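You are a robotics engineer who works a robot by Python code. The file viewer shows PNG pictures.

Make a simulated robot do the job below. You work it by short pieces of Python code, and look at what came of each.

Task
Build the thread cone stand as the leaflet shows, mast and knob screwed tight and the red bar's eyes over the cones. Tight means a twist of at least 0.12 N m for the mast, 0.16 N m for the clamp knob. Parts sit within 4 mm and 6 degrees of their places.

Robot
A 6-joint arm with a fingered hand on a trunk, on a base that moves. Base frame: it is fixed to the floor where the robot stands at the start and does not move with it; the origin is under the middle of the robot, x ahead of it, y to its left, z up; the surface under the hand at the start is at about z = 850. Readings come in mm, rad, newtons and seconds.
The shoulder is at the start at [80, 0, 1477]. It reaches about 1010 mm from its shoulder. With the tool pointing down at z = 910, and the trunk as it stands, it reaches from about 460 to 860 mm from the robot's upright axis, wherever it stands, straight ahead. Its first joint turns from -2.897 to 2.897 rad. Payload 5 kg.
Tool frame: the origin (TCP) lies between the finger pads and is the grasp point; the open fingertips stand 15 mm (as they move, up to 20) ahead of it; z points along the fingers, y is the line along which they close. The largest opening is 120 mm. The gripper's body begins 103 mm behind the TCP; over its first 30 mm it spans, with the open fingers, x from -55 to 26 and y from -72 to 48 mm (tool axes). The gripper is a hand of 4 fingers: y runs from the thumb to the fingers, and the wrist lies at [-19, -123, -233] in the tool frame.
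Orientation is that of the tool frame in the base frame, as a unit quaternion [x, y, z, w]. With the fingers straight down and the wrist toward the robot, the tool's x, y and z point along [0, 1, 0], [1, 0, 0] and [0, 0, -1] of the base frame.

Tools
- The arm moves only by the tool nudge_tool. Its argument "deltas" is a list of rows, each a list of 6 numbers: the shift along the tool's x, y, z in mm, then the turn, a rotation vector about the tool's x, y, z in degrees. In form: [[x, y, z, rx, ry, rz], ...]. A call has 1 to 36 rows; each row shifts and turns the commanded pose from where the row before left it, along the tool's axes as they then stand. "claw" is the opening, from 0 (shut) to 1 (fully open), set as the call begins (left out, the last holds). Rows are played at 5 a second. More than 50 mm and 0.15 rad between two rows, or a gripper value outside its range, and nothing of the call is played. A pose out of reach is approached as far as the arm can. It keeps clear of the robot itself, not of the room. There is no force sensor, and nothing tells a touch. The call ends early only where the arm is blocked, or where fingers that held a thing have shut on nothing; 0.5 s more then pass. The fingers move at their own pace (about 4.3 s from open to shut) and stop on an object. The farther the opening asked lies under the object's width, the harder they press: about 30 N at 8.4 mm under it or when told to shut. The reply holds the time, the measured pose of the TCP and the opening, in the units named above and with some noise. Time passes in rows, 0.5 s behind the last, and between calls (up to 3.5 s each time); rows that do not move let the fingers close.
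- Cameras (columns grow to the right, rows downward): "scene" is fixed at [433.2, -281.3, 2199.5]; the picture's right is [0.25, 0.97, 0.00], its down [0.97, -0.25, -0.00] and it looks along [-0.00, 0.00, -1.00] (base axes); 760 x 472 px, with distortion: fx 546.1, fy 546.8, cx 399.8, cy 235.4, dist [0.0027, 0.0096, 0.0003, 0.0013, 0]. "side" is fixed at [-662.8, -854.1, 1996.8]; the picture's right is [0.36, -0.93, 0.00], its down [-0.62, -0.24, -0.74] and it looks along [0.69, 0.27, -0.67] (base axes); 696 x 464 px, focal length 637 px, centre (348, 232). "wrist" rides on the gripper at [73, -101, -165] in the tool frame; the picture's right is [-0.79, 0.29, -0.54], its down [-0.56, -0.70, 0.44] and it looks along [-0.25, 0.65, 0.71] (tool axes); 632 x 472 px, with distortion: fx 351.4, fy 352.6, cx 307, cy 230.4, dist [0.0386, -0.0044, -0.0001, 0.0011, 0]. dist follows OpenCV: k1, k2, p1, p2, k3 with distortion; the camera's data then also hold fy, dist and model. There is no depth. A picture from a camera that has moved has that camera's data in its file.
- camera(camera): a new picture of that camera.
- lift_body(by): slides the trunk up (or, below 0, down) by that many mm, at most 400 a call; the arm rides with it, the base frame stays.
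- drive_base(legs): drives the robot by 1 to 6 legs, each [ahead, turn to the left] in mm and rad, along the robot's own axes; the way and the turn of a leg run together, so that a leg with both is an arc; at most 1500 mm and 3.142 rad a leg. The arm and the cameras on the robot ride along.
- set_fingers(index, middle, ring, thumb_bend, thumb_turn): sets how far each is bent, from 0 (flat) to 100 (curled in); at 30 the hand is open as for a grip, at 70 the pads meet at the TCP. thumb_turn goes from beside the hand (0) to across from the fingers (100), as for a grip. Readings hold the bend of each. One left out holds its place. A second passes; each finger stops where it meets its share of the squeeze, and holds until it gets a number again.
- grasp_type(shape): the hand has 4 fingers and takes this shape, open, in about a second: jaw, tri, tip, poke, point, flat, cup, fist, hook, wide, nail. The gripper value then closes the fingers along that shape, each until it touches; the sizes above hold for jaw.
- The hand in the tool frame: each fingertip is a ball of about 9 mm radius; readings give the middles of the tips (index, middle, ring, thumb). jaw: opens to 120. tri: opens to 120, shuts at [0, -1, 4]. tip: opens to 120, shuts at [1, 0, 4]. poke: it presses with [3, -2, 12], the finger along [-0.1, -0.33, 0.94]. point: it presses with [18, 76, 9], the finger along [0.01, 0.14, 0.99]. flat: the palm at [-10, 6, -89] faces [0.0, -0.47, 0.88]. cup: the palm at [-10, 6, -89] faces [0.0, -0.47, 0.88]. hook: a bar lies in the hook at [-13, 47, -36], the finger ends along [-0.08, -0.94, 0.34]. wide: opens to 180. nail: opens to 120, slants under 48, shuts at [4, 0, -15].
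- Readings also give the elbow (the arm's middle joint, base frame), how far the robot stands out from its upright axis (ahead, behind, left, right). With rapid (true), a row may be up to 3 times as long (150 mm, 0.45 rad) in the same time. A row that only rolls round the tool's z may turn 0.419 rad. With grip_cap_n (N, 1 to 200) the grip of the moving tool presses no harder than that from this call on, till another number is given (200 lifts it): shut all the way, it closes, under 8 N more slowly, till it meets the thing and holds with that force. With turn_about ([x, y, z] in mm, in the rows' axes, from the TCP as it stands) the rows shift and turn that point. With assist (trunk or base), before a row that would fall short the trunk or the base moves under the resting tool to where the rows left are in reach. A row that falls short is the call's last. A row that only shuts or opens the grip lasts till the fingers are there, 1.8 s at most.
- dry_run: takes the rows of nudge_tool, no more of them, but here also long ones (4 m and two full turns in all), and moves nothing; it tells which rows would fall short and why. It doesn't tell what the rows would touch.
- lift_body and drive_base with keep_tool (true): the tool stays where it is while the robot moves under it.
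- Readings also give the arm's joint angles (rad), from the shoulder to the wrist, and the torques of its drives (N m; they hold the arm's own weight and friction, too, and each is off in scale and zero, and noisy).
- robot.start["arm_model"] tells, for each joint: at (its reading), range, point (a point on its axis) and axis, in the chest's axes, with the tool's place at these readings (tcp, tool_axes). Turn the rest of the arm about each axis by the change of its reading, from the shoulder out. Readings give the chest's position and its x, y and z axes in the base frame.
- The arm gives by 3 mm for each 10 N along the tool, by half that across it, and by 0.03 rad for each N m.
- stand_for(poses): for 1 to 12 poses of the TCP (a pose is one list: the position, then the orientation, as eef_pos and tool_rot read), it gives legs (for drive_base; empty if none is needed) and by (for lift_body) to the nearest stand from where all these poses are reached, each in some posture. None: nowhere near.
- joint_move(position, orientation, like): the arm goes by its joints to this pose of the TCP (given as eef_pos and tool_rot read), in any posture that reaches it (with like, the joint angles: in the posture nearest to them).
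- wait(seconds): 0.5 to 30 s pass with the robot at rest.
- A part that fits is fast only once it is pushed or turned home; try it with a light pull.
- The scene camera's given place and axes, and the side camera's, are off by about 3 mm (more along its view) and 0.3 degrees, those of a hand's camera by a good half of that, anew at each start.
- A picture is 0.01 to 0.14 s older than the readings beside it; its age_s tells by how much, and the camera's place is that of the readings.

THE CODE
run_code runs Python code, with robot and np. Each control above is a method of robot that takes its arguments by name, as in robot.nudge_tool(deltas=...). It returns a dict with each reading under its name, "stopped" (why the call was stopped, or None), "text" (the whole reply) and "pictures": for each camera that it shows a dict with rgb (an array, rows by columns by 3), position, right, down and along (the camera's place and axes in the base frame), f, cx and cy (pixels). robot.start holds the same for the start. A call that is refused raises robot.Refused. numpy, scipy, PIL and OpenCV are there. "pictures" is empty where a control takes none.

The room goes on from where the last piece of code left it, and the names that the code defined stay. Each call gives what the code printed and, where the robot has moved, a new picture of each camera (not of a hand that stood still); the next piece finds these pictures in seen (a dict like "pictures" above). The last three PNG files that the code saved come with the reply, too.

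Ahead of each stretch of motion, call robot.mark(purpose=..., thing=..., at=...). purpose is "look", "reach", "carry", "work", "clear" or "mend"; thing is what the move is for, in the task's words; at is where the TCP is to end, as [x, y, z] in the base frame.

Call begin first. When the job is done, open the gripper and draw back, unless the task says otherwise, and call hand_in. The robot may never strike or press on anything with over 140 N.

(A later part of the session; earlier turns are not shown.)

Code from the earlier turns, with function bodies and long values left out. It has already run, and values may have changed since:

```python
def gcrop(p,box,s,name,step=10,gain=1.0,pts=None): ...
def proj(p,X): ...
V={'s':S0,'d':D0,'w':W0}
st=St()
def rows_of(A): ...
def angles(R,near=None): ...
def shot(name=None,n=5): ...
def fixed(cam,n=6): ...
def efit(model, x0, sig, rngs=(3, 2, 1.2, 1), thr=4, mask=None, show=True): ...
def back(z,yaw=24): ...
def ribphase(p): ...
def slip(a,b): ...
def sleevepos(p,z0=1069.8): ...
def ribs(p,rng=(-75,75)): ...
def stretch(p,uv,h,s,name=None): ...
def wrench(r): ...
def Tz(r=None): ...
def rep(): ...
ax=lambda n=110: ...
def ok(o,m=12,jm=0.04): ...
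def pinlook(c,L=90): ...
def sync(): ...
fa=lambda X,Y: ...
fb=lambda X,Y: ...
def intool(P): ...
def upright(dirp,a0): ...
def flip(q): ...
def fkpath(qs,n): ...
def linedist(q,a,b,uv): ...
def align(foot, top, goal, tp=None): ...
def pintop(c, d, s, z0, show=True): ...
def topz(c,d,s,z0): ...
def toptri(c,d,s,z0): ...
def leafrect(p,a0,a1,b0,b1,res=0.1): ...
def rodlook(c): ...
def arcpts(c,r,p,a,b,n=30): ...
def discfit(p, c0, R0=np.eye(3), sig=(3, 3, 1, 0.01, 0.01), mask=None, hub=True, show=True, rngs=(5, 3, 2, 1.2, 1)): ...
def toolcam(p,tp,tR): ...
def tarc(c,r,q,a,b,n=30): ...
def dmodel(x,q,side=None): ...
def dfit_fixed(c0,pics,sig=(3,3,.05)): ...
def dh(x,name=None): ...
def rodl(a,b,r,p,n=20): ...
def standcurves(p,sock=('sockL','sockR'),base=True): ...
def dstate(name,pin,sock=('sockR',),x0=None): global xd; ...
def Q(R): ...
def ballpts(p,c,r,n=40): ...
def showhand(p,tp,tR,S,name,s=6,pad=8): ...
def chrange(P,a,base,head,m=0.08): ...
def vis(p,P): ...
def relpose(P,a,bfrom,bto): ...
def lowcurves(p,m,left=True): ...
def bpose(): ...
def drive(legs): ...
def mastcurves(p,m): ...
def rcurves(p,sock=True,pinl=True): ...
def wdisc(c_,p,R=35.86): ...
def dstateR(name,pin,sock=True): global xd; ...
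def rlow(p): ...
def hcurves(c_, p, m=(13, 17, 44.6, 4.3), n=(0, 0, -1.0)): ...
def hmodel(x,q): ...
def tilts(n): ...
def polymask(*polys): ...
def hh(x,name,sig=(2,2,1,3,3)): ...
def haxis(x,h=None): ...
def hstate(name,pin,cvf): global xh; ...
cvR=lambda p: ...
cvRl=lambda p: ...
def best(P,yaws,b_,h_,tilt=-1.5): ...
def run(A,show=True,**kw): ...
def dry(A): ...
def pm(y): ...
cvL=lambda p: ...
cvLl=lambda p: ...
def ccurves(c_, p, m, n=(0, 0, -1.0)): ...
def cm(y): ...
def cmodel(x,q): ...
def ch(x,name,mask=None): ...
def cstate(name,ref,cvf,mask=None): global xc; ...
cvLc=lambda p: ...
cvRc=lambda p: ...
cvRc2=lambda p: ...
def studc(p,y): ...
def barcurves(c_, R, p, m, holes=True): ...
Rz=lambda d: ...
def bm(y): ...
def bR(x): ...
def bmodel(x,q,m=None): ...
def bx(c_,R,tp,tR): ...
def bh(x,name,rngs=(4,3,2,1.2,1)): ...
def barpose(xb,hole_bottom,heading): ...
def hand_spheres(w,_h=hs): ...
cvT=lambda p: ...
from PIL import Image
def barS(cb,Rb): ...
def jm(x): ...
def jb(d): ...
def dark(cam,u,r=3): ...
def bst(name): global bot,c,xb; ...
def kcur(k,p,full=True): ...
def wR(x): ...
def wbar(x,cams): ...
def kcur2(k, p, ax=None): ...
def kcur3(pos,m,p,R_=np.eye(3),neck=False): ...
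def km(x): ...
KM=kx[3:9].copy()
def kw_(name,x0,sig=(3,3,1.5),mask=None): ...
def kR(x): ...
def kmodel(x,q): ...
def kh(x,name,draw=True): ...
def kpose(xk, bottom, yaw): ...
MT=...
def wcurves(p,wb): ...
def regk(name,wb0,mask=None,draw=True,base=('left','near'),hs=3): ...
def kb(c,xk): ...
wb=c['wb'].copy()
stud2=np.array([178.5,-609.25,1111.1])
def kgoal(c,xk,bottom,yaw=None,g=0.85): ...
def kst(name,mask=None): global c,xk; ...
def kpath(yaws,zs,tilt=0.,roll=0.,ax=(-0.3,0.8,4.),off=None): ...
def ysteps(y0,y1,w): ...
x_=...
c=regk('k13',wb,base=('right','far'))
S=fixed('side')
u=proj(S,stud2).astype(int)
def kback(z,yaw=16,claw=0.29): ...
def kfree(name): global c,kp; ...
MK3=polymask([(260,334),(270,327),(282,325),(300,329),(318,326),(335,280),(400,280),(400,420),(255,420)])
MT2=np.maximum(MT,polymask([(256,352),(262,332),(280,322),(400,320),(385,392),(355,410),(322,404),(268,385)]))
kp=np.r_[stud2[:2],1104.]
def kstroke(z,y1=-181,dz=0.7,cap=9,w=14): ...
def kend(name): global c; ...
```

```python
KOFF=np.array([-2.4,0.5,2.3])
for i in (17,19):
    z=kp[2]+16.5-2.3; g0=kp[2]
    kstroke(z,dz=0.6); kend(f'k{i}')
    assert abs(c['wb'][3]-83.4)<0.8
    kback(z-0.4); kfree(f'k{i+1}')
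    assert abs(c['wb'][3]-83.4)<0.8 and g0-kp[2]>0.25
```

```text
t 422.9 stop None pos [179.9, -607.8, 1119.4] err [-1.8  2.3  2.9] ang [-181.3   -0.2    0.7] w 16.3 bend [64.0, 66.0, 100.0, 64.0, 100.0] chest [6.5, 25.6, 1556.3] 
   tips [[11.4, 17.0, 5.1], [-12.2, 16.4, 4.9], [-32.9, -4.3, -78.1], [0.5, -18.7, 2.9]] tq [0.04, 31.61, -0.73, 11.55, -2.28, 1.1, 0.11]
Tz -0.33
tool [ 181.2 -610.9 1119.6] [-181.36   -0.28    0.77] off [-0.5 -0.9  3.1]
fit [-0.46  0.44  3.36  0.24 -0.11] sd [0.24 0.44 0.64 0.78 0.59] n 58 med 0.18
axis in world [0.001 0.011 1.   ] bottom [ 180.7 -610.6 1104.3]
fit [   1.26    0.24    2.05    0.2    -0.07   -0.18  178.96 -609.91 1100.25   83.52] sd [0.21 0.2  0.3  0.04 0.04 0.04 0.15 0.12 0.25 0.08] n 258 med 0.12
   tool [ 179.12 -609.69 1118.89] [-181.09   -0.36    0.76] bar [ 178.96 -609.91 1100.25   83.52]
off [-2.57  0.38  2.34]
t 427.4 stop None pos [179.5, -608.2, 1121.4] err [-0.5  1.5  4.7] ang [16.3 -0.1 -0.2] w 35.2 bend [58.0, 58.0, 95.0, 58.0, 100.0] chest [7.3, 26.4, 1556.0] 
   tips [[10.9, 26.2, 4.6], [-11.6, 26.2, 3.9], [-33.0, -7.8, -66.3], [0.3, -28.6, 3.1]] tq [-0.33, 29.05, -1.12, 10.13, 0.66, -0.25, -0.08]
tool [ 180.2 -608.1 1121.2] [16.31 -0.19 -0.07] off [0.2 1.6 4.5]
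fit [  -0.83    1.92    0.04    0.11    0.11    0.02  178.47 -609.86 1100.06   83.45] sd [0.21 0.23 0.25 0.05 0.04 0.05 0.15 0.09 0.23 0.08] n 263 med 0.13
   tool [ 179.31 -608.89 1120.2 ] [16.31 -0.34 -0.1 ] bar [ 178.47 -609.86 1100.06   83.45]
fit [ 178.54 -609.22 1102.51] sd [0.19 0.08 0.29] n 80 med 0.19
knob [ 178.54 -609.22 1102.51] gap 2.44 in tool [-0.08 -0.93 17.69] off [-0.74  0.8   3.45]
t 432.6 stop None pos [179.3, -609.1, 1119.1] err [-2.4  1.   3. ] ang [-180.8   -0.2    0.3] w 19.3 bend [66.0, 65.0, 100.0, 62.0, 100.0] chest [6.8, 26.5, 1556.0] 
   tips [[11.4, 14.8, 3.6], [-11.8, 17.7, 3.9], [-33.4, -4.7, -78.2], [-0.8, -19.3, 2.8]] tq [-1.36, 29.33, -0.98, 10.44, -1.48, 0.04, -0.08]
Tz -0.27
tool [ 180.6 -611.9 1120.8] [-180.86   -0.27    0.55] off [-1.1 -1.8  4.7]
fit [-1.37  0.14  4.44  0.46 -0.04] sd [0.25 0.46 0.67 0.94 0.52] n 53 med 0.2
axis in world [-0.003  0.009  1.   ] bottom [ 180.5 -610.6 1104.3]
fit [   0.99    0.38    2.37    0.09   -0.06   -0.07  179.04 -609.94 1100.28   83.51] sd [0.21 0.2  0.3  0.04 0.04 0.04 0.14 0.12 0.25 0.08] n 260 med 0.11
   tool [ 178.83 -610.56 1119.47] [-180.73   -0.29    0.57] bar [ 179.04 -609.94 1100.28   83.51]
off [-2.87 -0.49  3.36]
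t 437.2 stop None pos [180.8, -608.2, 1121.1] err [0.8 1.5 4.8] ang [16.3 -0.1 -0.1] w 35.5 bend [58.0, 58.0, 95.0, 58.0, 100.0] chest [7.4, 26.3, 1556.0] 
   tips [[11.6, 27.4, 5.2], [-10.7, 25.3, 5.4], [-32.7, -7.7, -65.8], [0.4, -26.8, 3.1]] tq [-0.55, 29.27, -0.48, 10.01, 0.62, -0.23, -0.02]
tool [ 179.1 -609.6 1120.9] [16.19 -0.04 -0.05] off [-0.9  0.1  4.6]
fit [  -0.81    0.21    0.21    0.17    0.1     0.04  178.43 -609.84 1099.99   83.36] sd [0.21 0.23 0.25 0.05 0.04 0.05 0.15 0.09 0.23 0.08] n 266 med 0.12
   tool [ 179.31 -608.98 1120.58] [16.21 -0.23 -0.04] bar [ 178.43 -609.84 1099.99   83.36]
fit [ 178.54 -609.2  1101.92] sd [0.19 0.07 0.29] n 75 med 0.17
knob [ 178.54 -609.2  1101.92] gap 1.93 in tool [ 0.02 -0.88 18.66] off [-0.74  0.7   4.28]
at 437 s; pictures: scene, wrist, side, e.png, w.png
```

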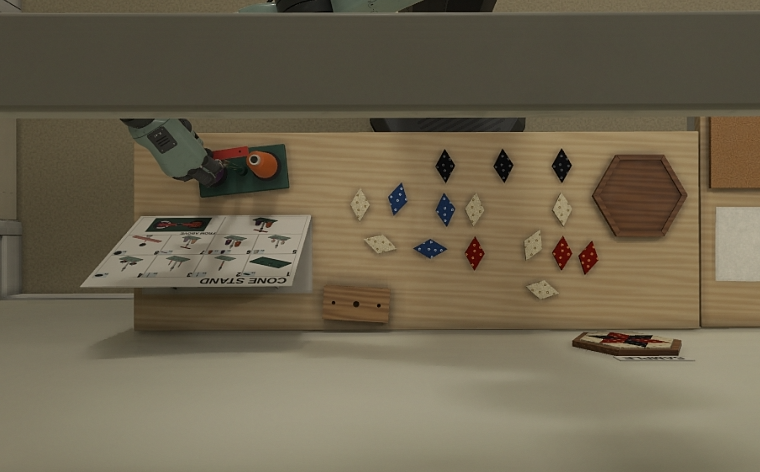

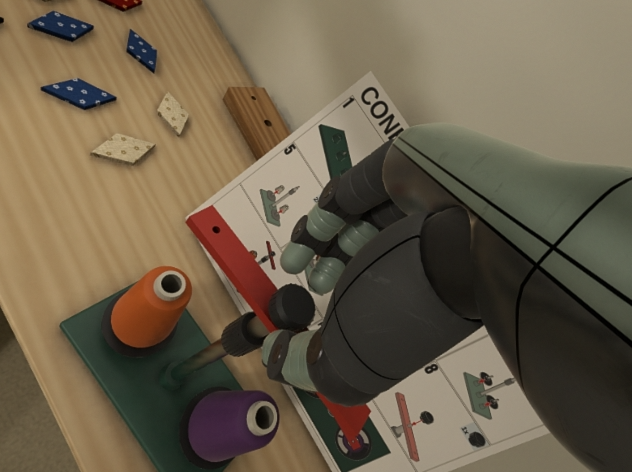

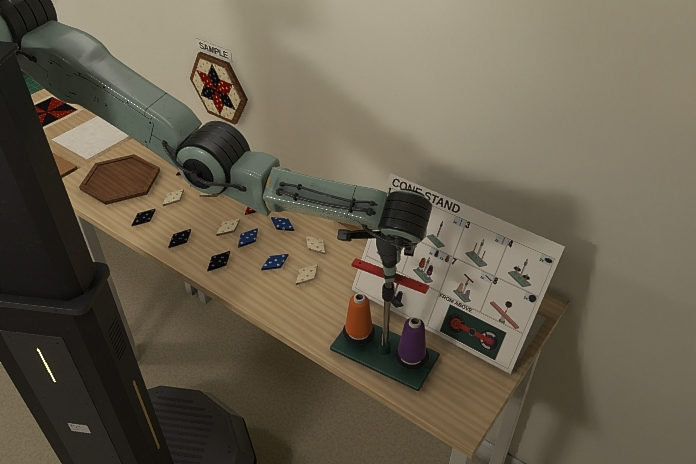

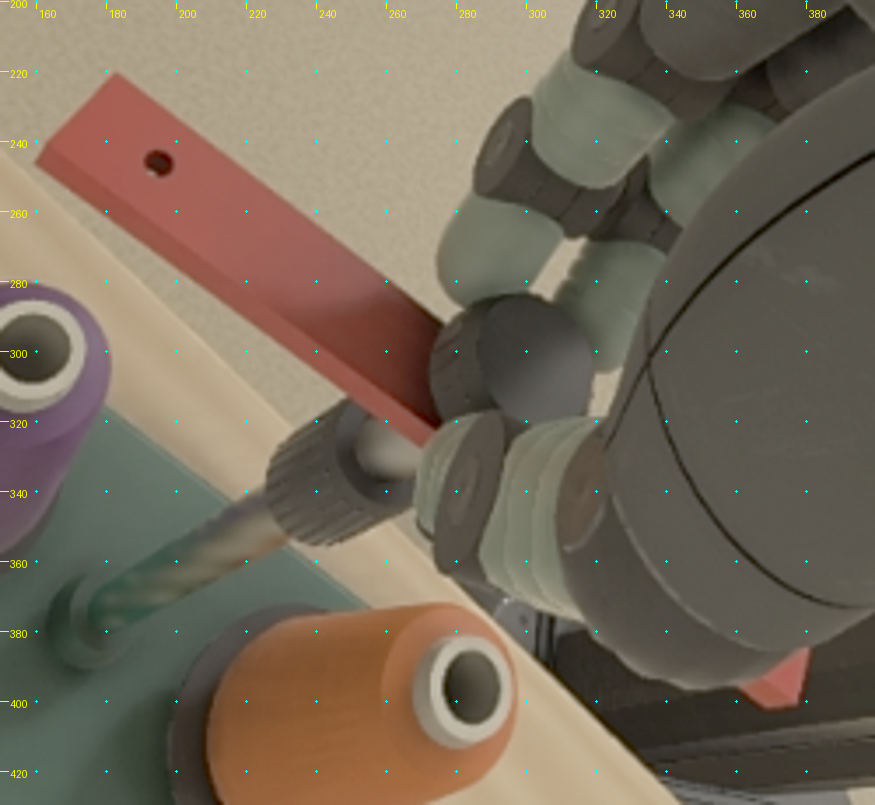

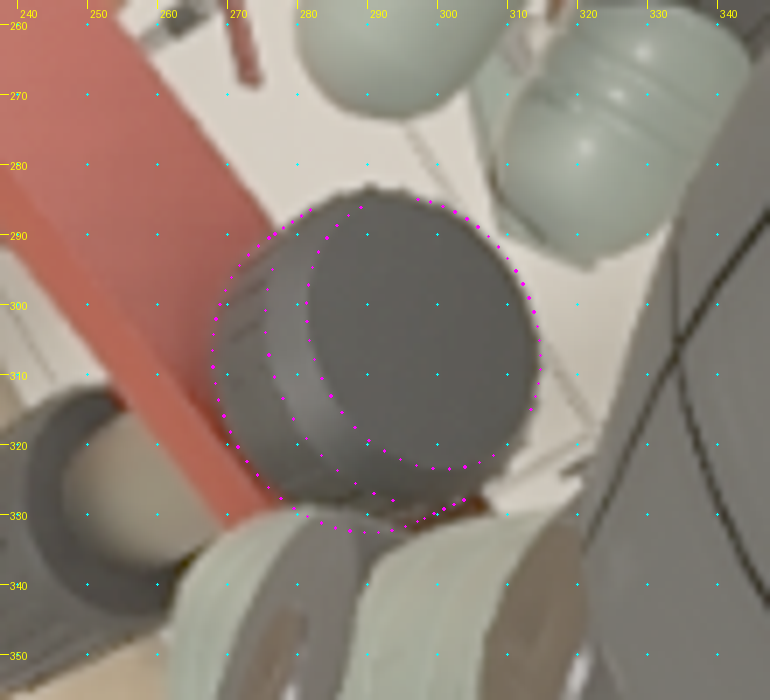

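```python
def mkoff(o0,o1): return lambda y:np.array(o0)+(np.array(o1)-np.array(o0))*(16-y)/197
KOFF=mkoff([-1.2,0.6,0],[-2.6,0.2,0])
z=kp[2]+16.6-3.8
kstroke(z,dz=0.5); kend('k21')
assert abs(c['wb'][3]-83.4)<0.8
kback(z-0.2); kfree('k22')
```

```text
t 441.4 stop None pos [179.2, -608.2, 1119.0] err [-2.7  1.6  4.8] ang [-181.1   -0.2    0.6] w 19.3 bend [65.0, 65.0, 100.0, 62.0, 100.0] chest [6.9, 26.8, 1556.0] 
   tips [[11.7, 15.4, 5.6], [-10.4, 16.8, 3.7], [-33.0, -4.9, -79.1], [0.4, -19.9, 2.9]] tq [-0.74, 29.85, -1.16, 10.42, -1.43, 0.39, 0.01]
Tz -0.22
tool [ 180.7 -609.2 1118.2] [-181.07   -0.29    0.6 ] off [-1.2  0.5  3.9]
fit [ 0.07  0.3   4.08  0.47 -0.32] sd [0.23 0.43 0.63 0.88 0.57] n 58 med 0.14
axis in world [-0.003  0.005  1.   ] bottom [ 180.4 -609.4 1102.1]
fit [   1.12   -0.96    0.93    0.09   -0.11    0.03  179.   -609.9  1100.24   83.53] sd [0.2  0.2  0.3  0.04 0.04 0.04 0.14 0.12 0.25 0.08] n 258 med 0.1
   tool [ 178.96 -609.09 1118.42] [-181.     -0.31    0.72] bar [ 179.   -609.9  1100.24   83.53]
off [-2.94  0.68  4.2 ]
t 446.0 stop None pos [178.5, -609.0, 1119.0] err [-0.3  0.8  4.5] ang [16.4  0.  -0.2] w 37.1 bend [58.0, 58.0, 95.0, 57.0, 100.0] chest [7.3, 26.6, 1556.0] 
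   tips [[11.3, 27.0, 5.4], [-11.4, 26.3, 4.6], [-33.6, -8.7, -64.5], [0.1, -27.7, 3.0]] tq [-0.33, 29.81, -1.28, 10.43, 0.8, -0.33, 0.06]
tool [ 178.5 -609.4 1120.1] [16.37  0.02 -0.13] off [-0.4  0.4  5.6]
fit [  -1.74    0.94    0.88    0.17    0.12    0.02  178.42 -609.83 1100.01   83.44] sd [0.21 0.24 0.25 0.05 0.04 0.05 0.15 0.09 0.23 0.09] n 258 med 0.11
   tool [ 178.31 -608.8  1118.53] [16.39 -0.18 -0.15] bar [ 178.42 -609.83 1100.01   83.44]
fit [ 178.52 -609.18 1101.42] sd [0.19 0.07 0.28] n 85 med 0.17
knob [ 178.52 -609.18 1101.42] gap 1.41 in tool [-0.38  0.04 17.11] off [-0.54  0.98  4.01]
at 446 s; pictures: scene, wrist, side, e.png, w.png
```

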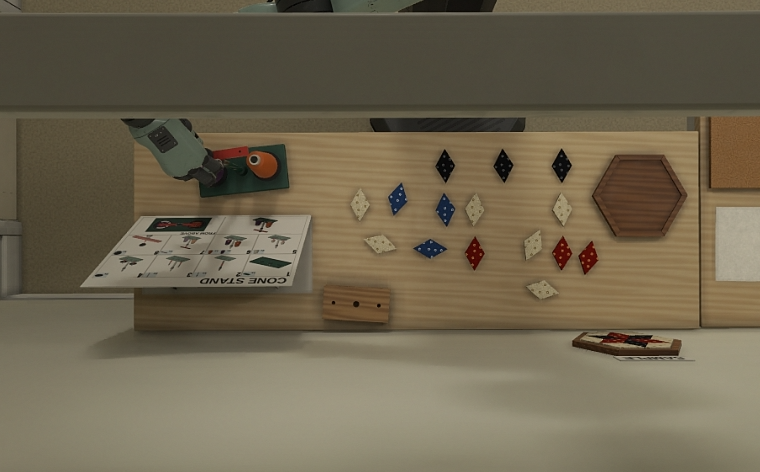

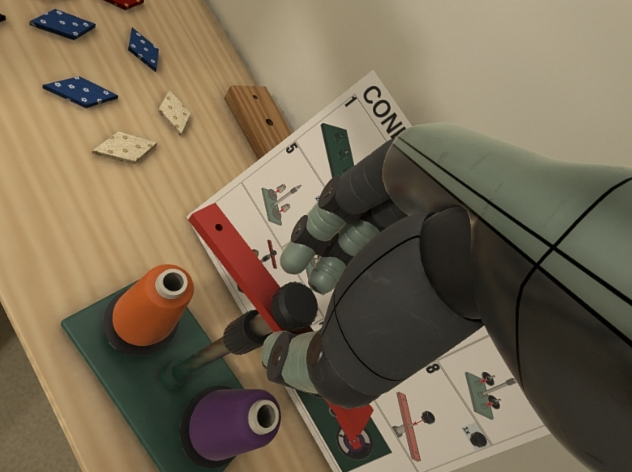

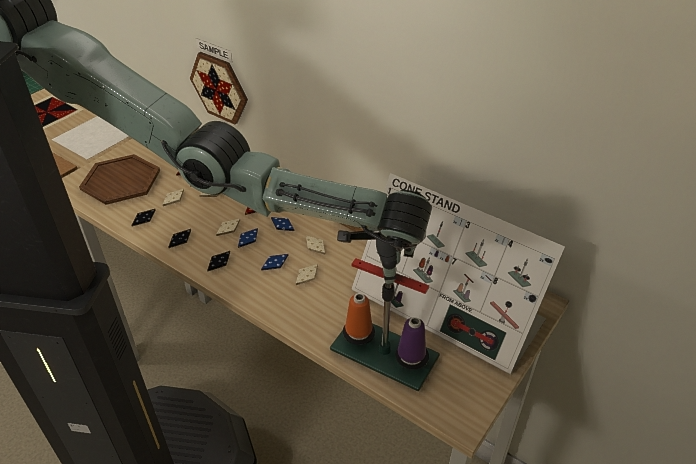

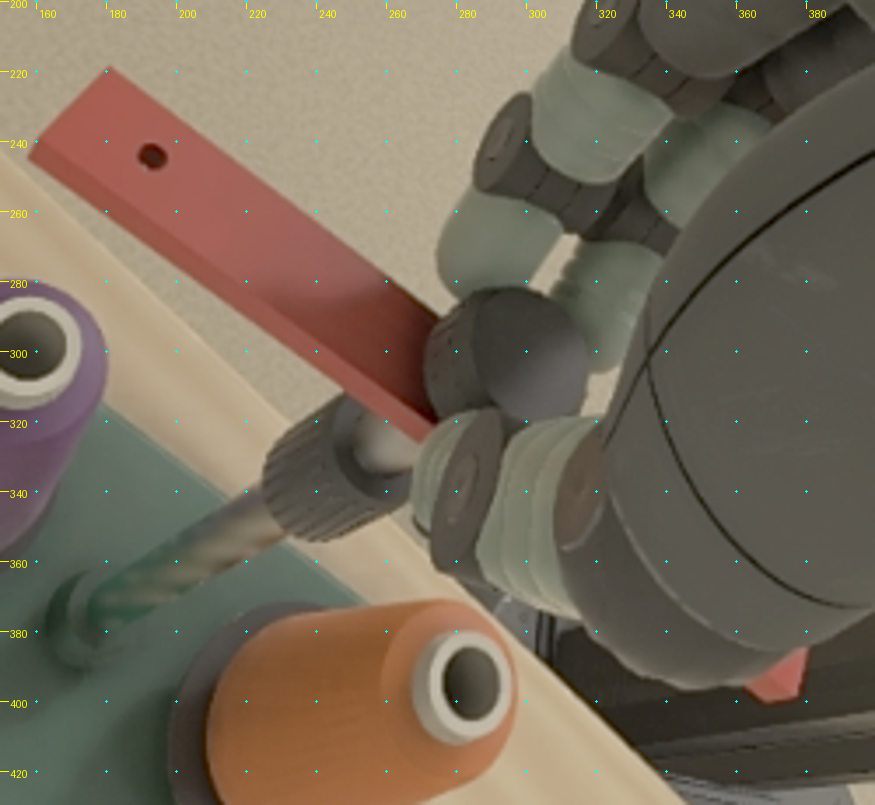

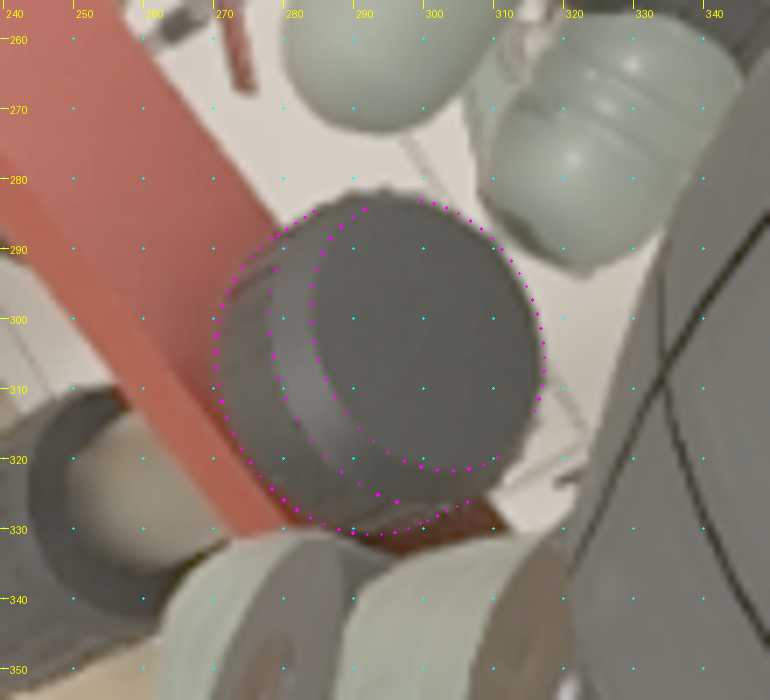

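```python
KOFF=mkoff([-0.9,0.8,0],[-2.8,0.4,0])
def kseg(y1,z0,z1,close=False,cap=9,w=14):
    y0=st.a[0]; ys=ysteps(y0,y1,w); fr=(ys-y0)/(y1-y0)
    A=kpath(ys,z0+(z1-z0)*fr)
    if close: A=np.vstack([kpath([y0]*3,z0),A]); run(A,claw=0,grip_cap_n=cap,show=False)
    else: run(A,show=False)
def kchk(name):
    global c
    import io,contextlib
    with contextlib.redirect_stdout(io.StringIO()):
        shot(name,10); y=st.a[0]
        c=regk(name,wb,base=('left','near') if y>-50 else ('left','far','near') if y>-130 else ('right','far'),draw=False)
    t=np.array(st.last['fingertips']); tw=np.degrees(np.arctan2((t[0,0]+t[1,0])/2-t[3,0],(t[0,1]+t[1,1])/2-t[3,1]))
    print(name,'yaw',round(y),'tool',c['tp'].round(1),angles(c['tR']).round(1),'bar',c['wb'].round(2),'flex',round(tw,1),'Tz',round(Tz(),2),'w',st.last['gripper_width'],t[[0,1,3]].tolist())
    return tw
def strip(names,fn='e.png',box=(255,245,345,365),s=4):
    ims=[]
    for n in names: gcrop(V[n],box,s,'/tmp/_s.jpg',gain=2.2,step=20); ims.append(Image.open('/tmp/_s.jpg').copy())
    cols=min(4,len(ims)); M=Image.new('RGB',(cols*ims[0].width,((len(ims)-1)//cols+1)*ims[0].height))
    for i,im in enumerate(ims): M.paste(im,((i%cols)*im.width,(i//cols)*im.height))
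    M.save(fn)
z=kp[2]+16.8-4.0; names=[]
for i,y1 in enumerate((-62,-124,-181)):
    kseg(y1,z-0.15*i,z-0.15*(i+1),close=i==0); n=f'k23_{i}'; names.append(n); tw=kchk(n)
    if abs(c['wb'][3]-83.45)>0.7 or tw>4.5: print('contact?'); break
else:
    kback(z-0.2); kfree('k24')
strip(names)
```

```text
k23_0 yaw -62 tool [ 179.6 -608.8 1118.5] [-61.6  -0.4  -0.1] bar [ 178.71 -609.68 1100.39   83.4 ] flex 2.6 Tz -0.2 w 17.7 [[12.7, 14.8, 5.5], [-10.9, 15.6, 4.6], [-0.7, -20.0, 2.9]]
k23_1 yaw -124 tool [ 179.7 -609.6 1118.1] [-123.7   -0.2    0.2] bar [ 179.03 -609.69 1100.05   83.44] flex 1.1 Tz -0.15 w 16.9 [[12.8, 16.5, 4.9], [-11.0, 16.8, 5.2], [0.2, -20.4, 2.9]]
k23_2 yaw -181 tool [ 179.9 -610.2 1118.9] [-180.6   -0.6    0.1] bar [ 177.09 -609.71 1100.97   81.85] flex -0.8 Tz -0.31 w 16.4 [[12.8, 16.5, 4.9], [-11.0, 16.8, 5.2], [1.4, -18.7, 3.5]]
contact?
at 453 s; pictures: scene, wrist, side, e.png
```

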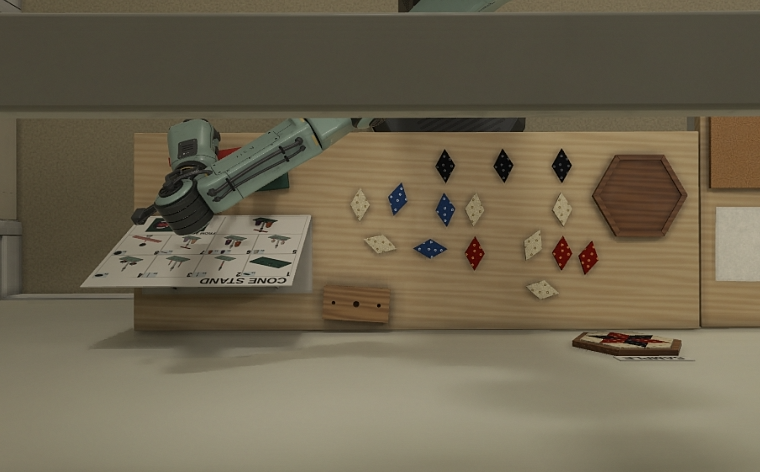

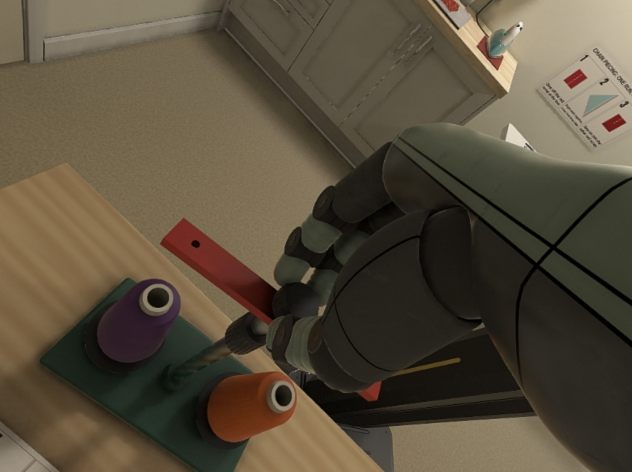

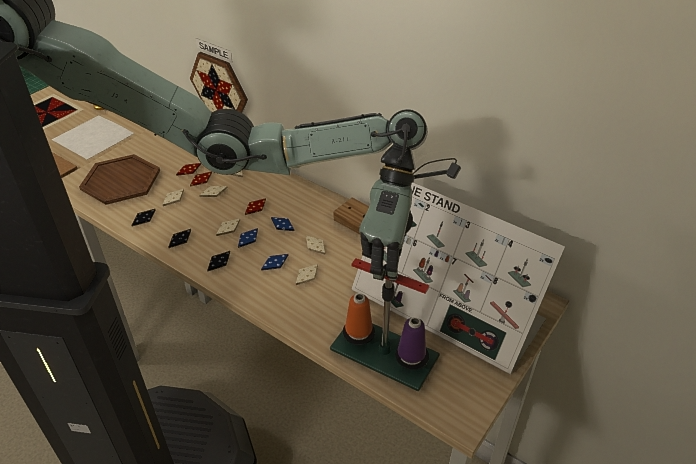

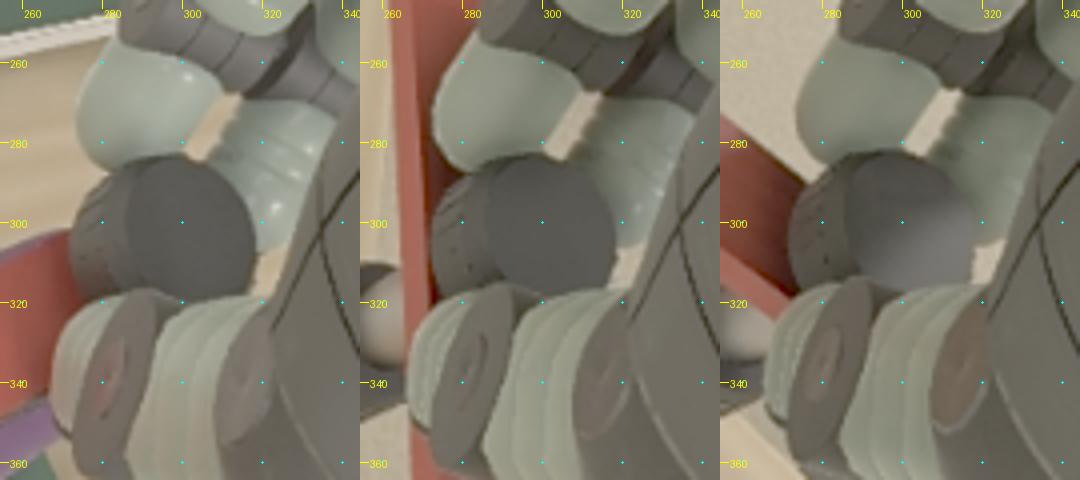

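```python
c=regk('k23_2',np.array([179.0,-609.9,1100.25,83.5]),base=('right','far'))
S=fixed('side'); 
gcrop(S,(u[0]-45,u[1]-30,u[0]+45,u[1]+30),12,'s.png',gain=1.6)
for s_ in (1,-1): print(dark(S,proj(S,np.array([178.6,-609.9,1100.5])+Rz(83.4)@[65*s_,0,0])),proj(S,np.array([178.6,-609.9,1100.5])+Rz(83.4)@[65*s_,0,0]))
```

```text
fit [   0.81   -0.37    2.08    0.11    0.09   -0.03  179.18 -609.91 1100.34   83.5 ] sd [0.2  0.2  0.3  0.04 0.04 0.04 0.15 0.12 0.25 0.08] n 257 med 0.11
   tool [ 179.48 -609.98 1118.58] [-180.56   -0.52    0.12] bar [ 179.18 -609.91 1100.34   83.5 ]
[359.725 262.38 ] [359.487 262.803]
[420.099 284.644] [419.528 285.274]
at 453 s; pictures: w.png, s.png
```

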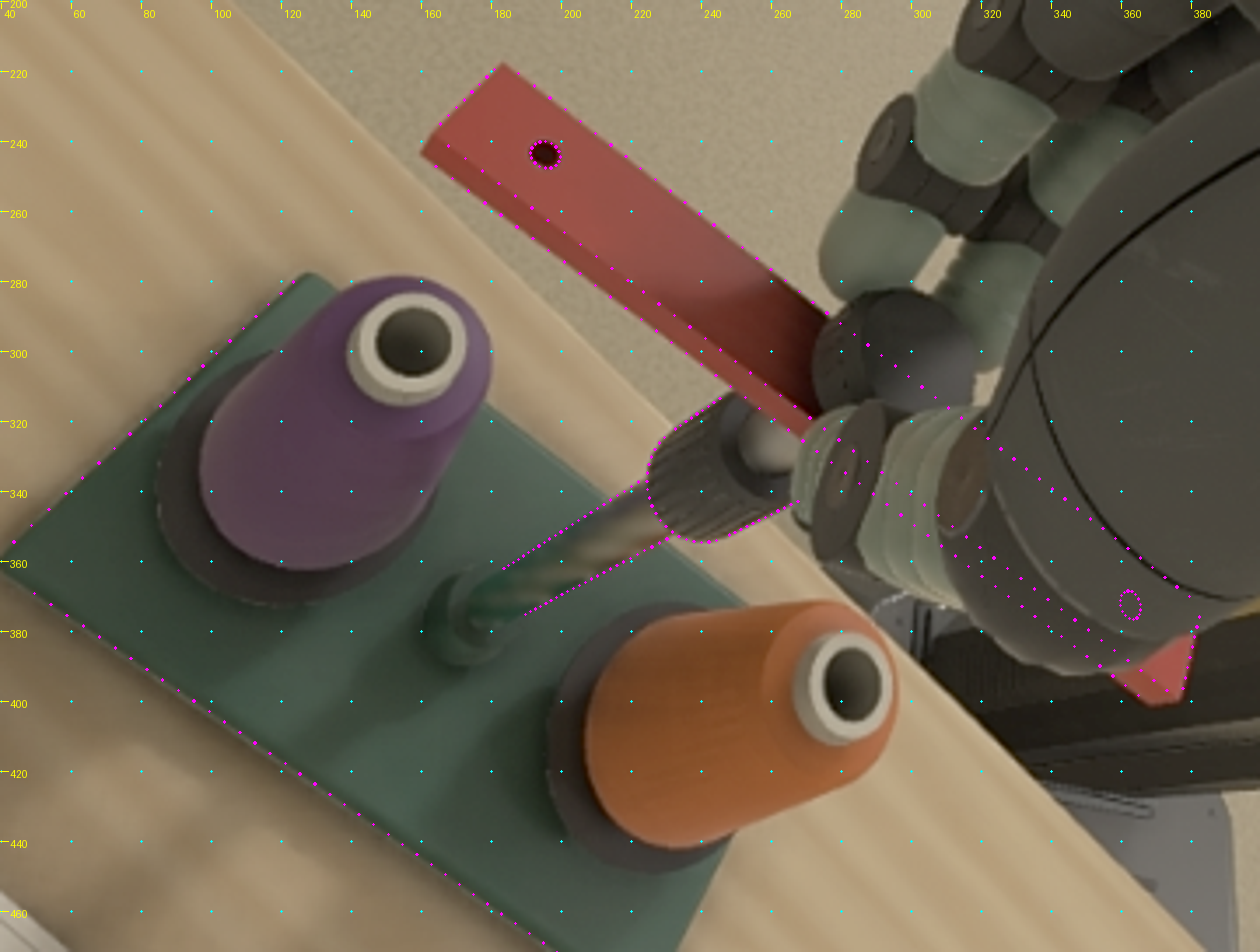

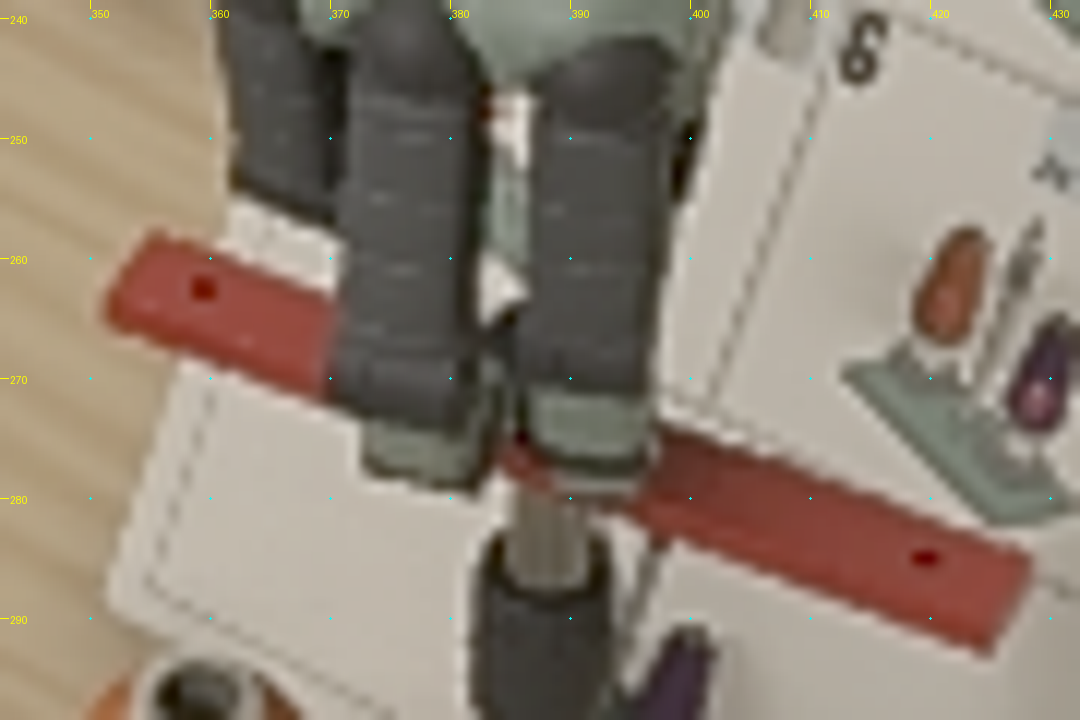

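```python
kback(z-0.3); kfree('k24')
```

```text
t 458.4 stop None pos [176.5, -608.6, 1118.0] err [-2.   1.4  4.1] ang [16.4  0.5  0.1] w 35.6 bend [58.0, 59.0, 95.0, 58.0, 100.0] chest [6.6, 27.2, 1555.9] 
   tips [[11.2, 26.1, 4.7], [-11.1, 26.2, 4.2], [-33.2, -8.0, -66.7], [0.2, -28.3, 2.9]] tq [-0.17, 29.08, -0.83, 9.64, 0.72, -0.42, 0.02]
tool [ 175.3 -610.1 1119. ] [16.25  0.26 -0.04] off [-3.2 -0.1  5.1]
fit [  -0.47   -0.1     1.33    0.19    0.01   -0.02  178.37 -609.84 1100.09   83.41] sd [0.21 0.24 0.26 0.05 0.04 0.05 0.15 0.09 0.23 0.09] n 257 med 0.12
   tool [ 176.53 -609.31 1118.04] [16.37  0.12 -0.01] bar [ 178.37 -609.84 1100.09   83.41]
fit [ 178.44 -609.2  1100.97] sd [0.19 0.08 0.28] n 89 med 0.19
knob [ 178.44 -609.2  1100.97] gap 0.88 in tool [-0.43  1.9  17.06] off [-2.02  0.67  4.12]
at 458 s; pictures: scene, wrist, side, w.png
```

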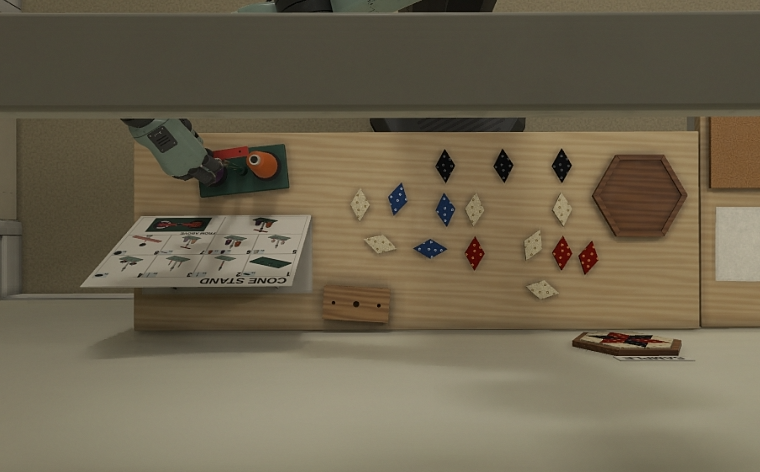

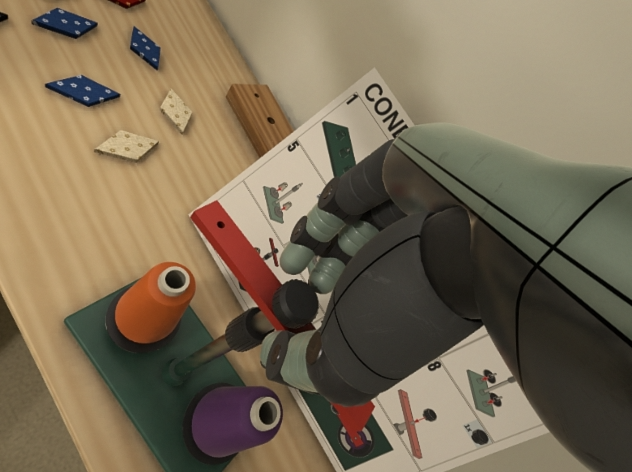

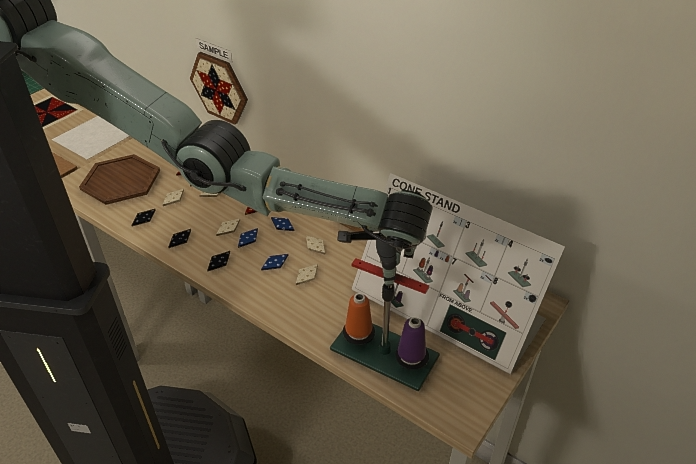

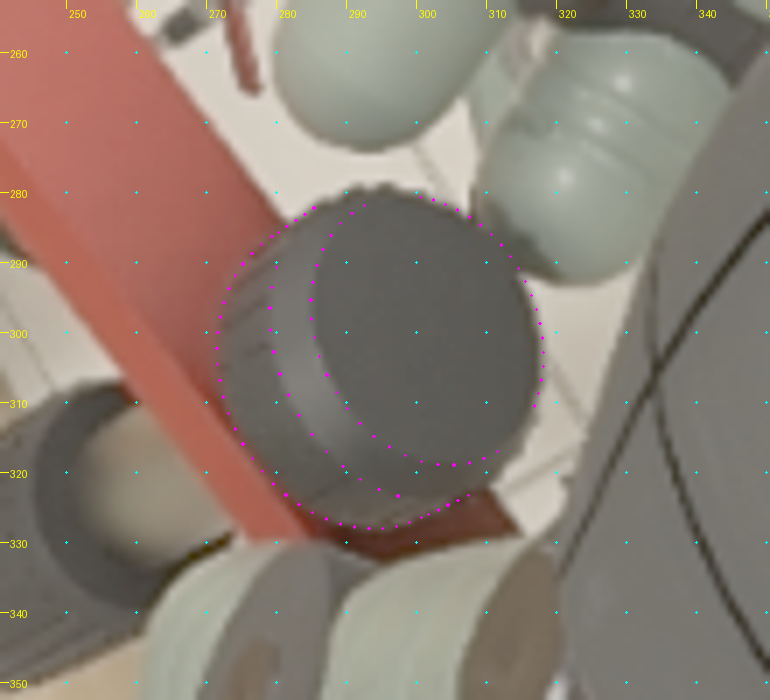

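```python
import io,contextlib
def sidehead(h0=83.4):
    S=fixed('side'); out=[]
    a=S['rgb'].astype(float); red=(a[...,0]>1.7*a[...,1])&(a[...,0]>1.7*a[...,2])&(a[...,0]>50)
    hs_=np.arange(30,120,1.); sc=[]
    for h in hs_:
        P=np.array([[s,w,0] for s in np.r_[-78:-40:3,40:78:3] for w in (-8,-4,0,4,8)])@Rz(h).T+[178.6,-609.9,1098]; uv=proj(S,P).round().astype(int); sc.append(red[uv[:,1],uv[:,0]].mean())
    h=hs_[np.argmax(np.convolve(sc,np.ones(3),'same'))]
    x=efit(lambda x:wbar(np.r_[x,0,0],[S]),np.array([178.6,-609.9,1100.6,h]),np.array([1,.5,.3,3]),rngs=(1.5,1,1),thr=2.5,show=False)
    return round(h,1),x.round(2)
def kchk(name,h=None):
    global c
    sh=sidehead(); y=st.a[0]
    w0=np.array([178.45+0.6*np.clip((16-y)/150,0,1),-609.85,1100.2,sh[1][3] if abs(sh[1][3]-83.4)>1.5 else 83.45])
    with contextlib.redirect_stdout(io.StringIO()):
        shot(name,10)
        c=regk(name,w0,base=('left','near') if y>-50 else ('left','far','near') if y>-130 else ('right','far'),draw=True)
    t=np.array(st.last['fingertips']); tw=np.degrees(np.arctan2((t[0,0]+t[1,0])/2-t[3,0],(t[0,1]+t[1,1])/2-t[3,1]))
    print(name,'yaw',round(y),'tool',c['tp'].round(1),angles(c['tR']).round(1),'bar',c['wb'].round(2),'side',sh,'flex',round(tw,1),'Tz',round(Tz(),2),'w',st.last['gripper_width'],t[[0,1,3]].tolist())
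    return tw
print(sidehead())
KOFF=mkoff([-1.3,0.8,0],[-2.3,0.2,0])
z=kp[2]+16.8-4.1; names=[]
for i,y1 in enumerate((-34,-83,-132,-181)):
    kseg(y1,z-0.11*i,z-0.11*(i+1),close=i==0); n=f'k25_{i}'; names.append(n); tw=kchk(n)
    if abs(c['wb'][3]-83.45)>0.7 or tw>4.5: print('contact?'); break
else:
    kback(z-0.3); kfree('k26')
strip(names)
```

```text
(np.float64(84.0), array([ 178.71, -610.43, 1100.54,   83.44]))
k25_0 yaw -34 tool [ 178.5 -608.8 1118.1] [-33.8  -0.3  -0.1] bar [ 178.54 -609.63 1100.08   83.48] side (np.float64(84.0), array([ 179.07, -610.42, 1100.56,   83.45])) flex 2.1 Tz -0.16 w 16.3 [[12.2, 15.0, 5.2], [-12.2, 15.8, 4.7], [-1.3, -19.8, 3.3]]
k25_1 yaw -83 tool [ 179.3 -609.1 1118.1] [-82.5  -0.1  -0.2] bar [ 178.99 -609.69 1100.11   83.45] side (np.float64(84.0), array([ 179.27, -610.66, 1100.57,   83.56])) flex 2.2 Tz -0.16 w 16.5 [[12.3, 14.1, 4.7], [-12.2, 15.8, 4.7], [-1.3, -19.8, 3.3]]
k25_2 yaw -132 tool [ 179.5 -609.8 1117.9] [-131.5   -0.6    0.1] bar [ 179.17 -609.69 1100.23   83.53] side (np.float64(84.0), array([ 179.21, -610.55, 1100.57,   83.43])) flex 2.4 Tz -0.28 w 16.3 [[11.9, 13.2, 5.8], [-11.6, 15.4, 4.7], [-1.3, -19.8, 3.3]]
k25_3 yaw -181 tool [ 179.  -610.  1118.2] [-180.9   -0.6    0.4] bar [ 179.15 -609.89 1100.31   83.47] side (np.float64(84.0), array([ 179.19, -610.46, 1100.57,   83.5 ])) flex 2.4 Tz -0.26 w 16.3 [[11.8, 15.4, 6.1], [-11.4, 16.7, 5.5], [-1.3, -19.8, 3.3]]
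t 471.5 stop None pos [177.7, -608.3, 1117.5] err [-1.2  1.7  4.1] ang [16.   0.  -0.2] w 37.3 bend [58.0, 58.0, 95.0, 57.0, 100.0] chest [7.1, 26.8, 1555.9] 
   tips [[11.4, 27.4, 4.6], [-11.8, 27.2, 4.3], [-32.9, -9.6, -66.2], [-0.1, -28.2, 2.5]] tq [-0.8, 30.28, -0.98, 9.32, 0.84, -0.25, -0.13]
tool [ 177.4 -609.6 1120.5] [16.04  0.05 -0.08] off [-1.6  0.3  7.1]
fit [  -2.32    1.12    1.39    0.18    0.15    0.02  178.44 -609.88 1100.01   83.4 ] sd [0.21 0.24 0.25 0.05 0.04 0.05 0.15 0.09 0.23 0.09] n 254 med 0.11
   tool [ 177.3  -608.88 1118.21] [16.06 -0.17 -0.12] bar [ 178.44 -609.88 1100.01   83.4 ]
fit [ 178.47 -609.27 1100.54] sd [0.19 0.08 0.28] n 87 med 0.2
knob [ 178.47 -609.27 1100.54] gap 0.53 in tool [-0.66  0.97 17.67] off [-1.65  1.11  4.84]
at 472 s; pictures: scene, wrist, side, w.png, e.png
```

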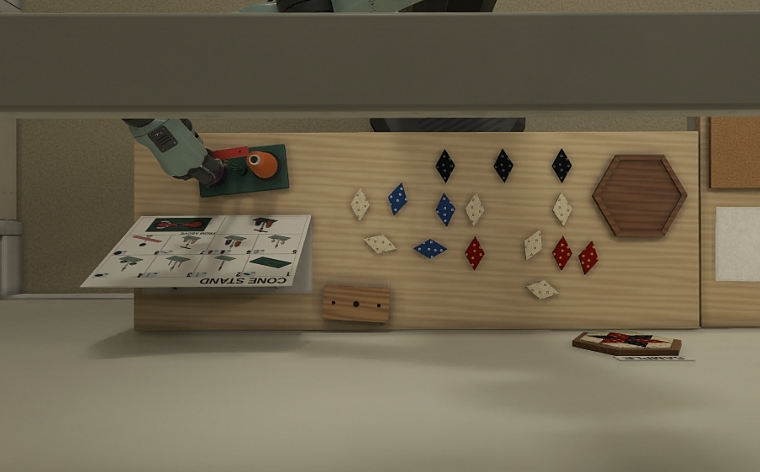

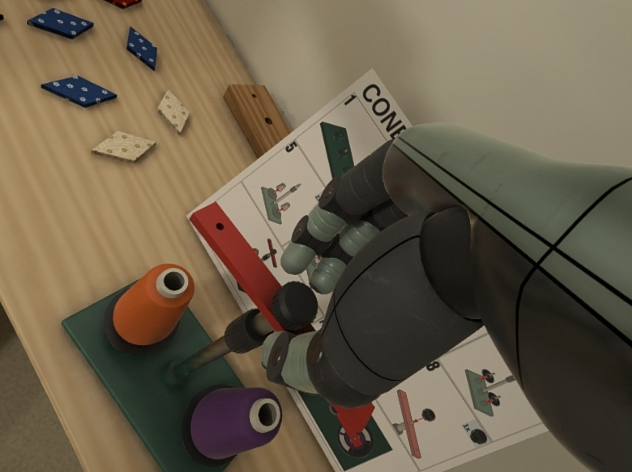

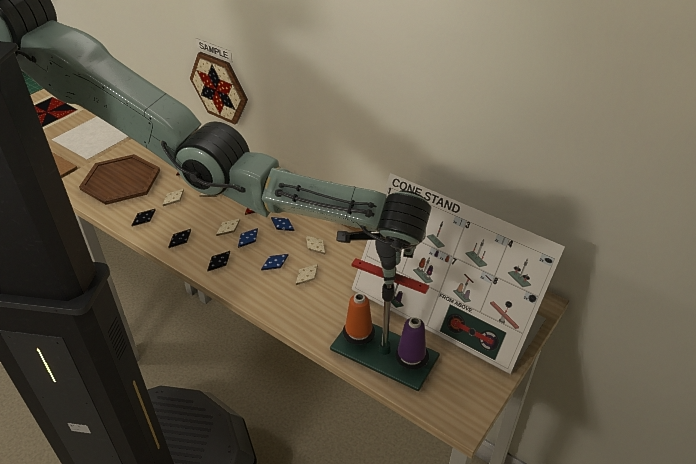

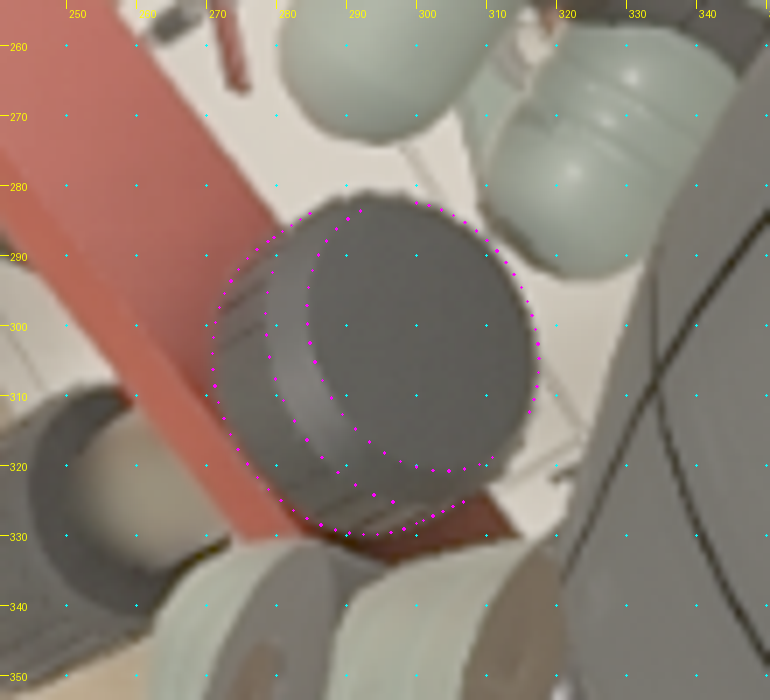

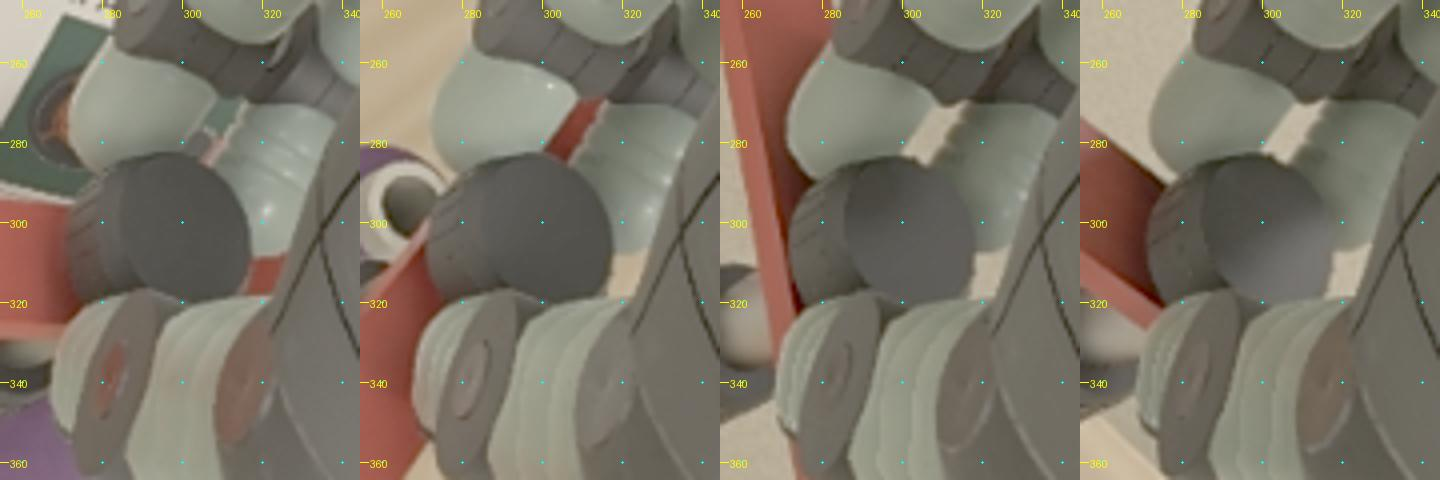

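```python
KOFF=mkoff([-1.3,0.9,0],[-2.3,0.2,0])
z=kp[2]+16.5-4.7; names=[]
for i,y1 in enumerate((-24,-63,-102,-141,-181)):
    kseg(y1,z-0.09*i,z-0.09*(i+1),close=i==0,w=13); n=f'k27_{i}'; names.append(n); tw=kchk(n)
    if abs(c['wb'][3]-83.45)>0.7 or tw>4.5: print('contact?'); break
strip(names)
```

```text
k27_0 yaw -24 tool [ 178.8 -608.6 1117. ] [-24.    0.1  -0.1] bar [ 178.48 -609.75 1100.04   83.39] side (np.float64(84.0), array([ 178.7 , -610.57, 1100.53,   83.38])) flex 1.7 Tz -0.2 w 18.3 [[12.5, 14.7, 4.7], [-10.5, 16.2, 4.1], [-0.1, -20.9, 3.5]]
k27_1 yaw -63 tool [ 179.3 -609.1 1117.8] [-62.8  -0.1  -0.1] bar [ 178.88 -609.8  1100.4    83.47] side (np.float64(84.0), array([ 179.03, -610.38, 1100.57,   83.48])) flex 1.7 Tz 0.02 w 17.3 [[12.5, 14.7, 4.7], [-10.5, 16.2, 4.1], [-0.1, -20.9, 3.5]]
k27_2 yaw -102 tool [ 179.5 -609.1 1117.7] [-101.8   -0.2    0.1] bar [ 178.98 -609.51 1100.08   83.21] side (np.float64(83.0), array([ 179.09, -610.27, 1100.58,   83.46])) flex 1.3 Tz -0.2 w 17.4 [[12.5, 14.7, 4.7], [-11.1, 15.8, 4.7], [-0.1, -20.9, 3.5]]
k27_3 yaw -141 tool [ 179.4 -609.7 1117.5] [-140.7   -0.6   -0.3] bar [ 179.19 -609.76 1100.22   82.26] side (np.float64(82.0), array([ 178.71, -610.31, 1100.54,   82.4 ])) flex 1.3 Tz -0.14 w 17.7 [[12.5, 14.7, 4.7], [-11.1, 15.8, 4.7], [-0.1, -20.9, 3.5]]
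contact?
at 478 s; pictures: scene, wrist, side, w.png, e.png
```

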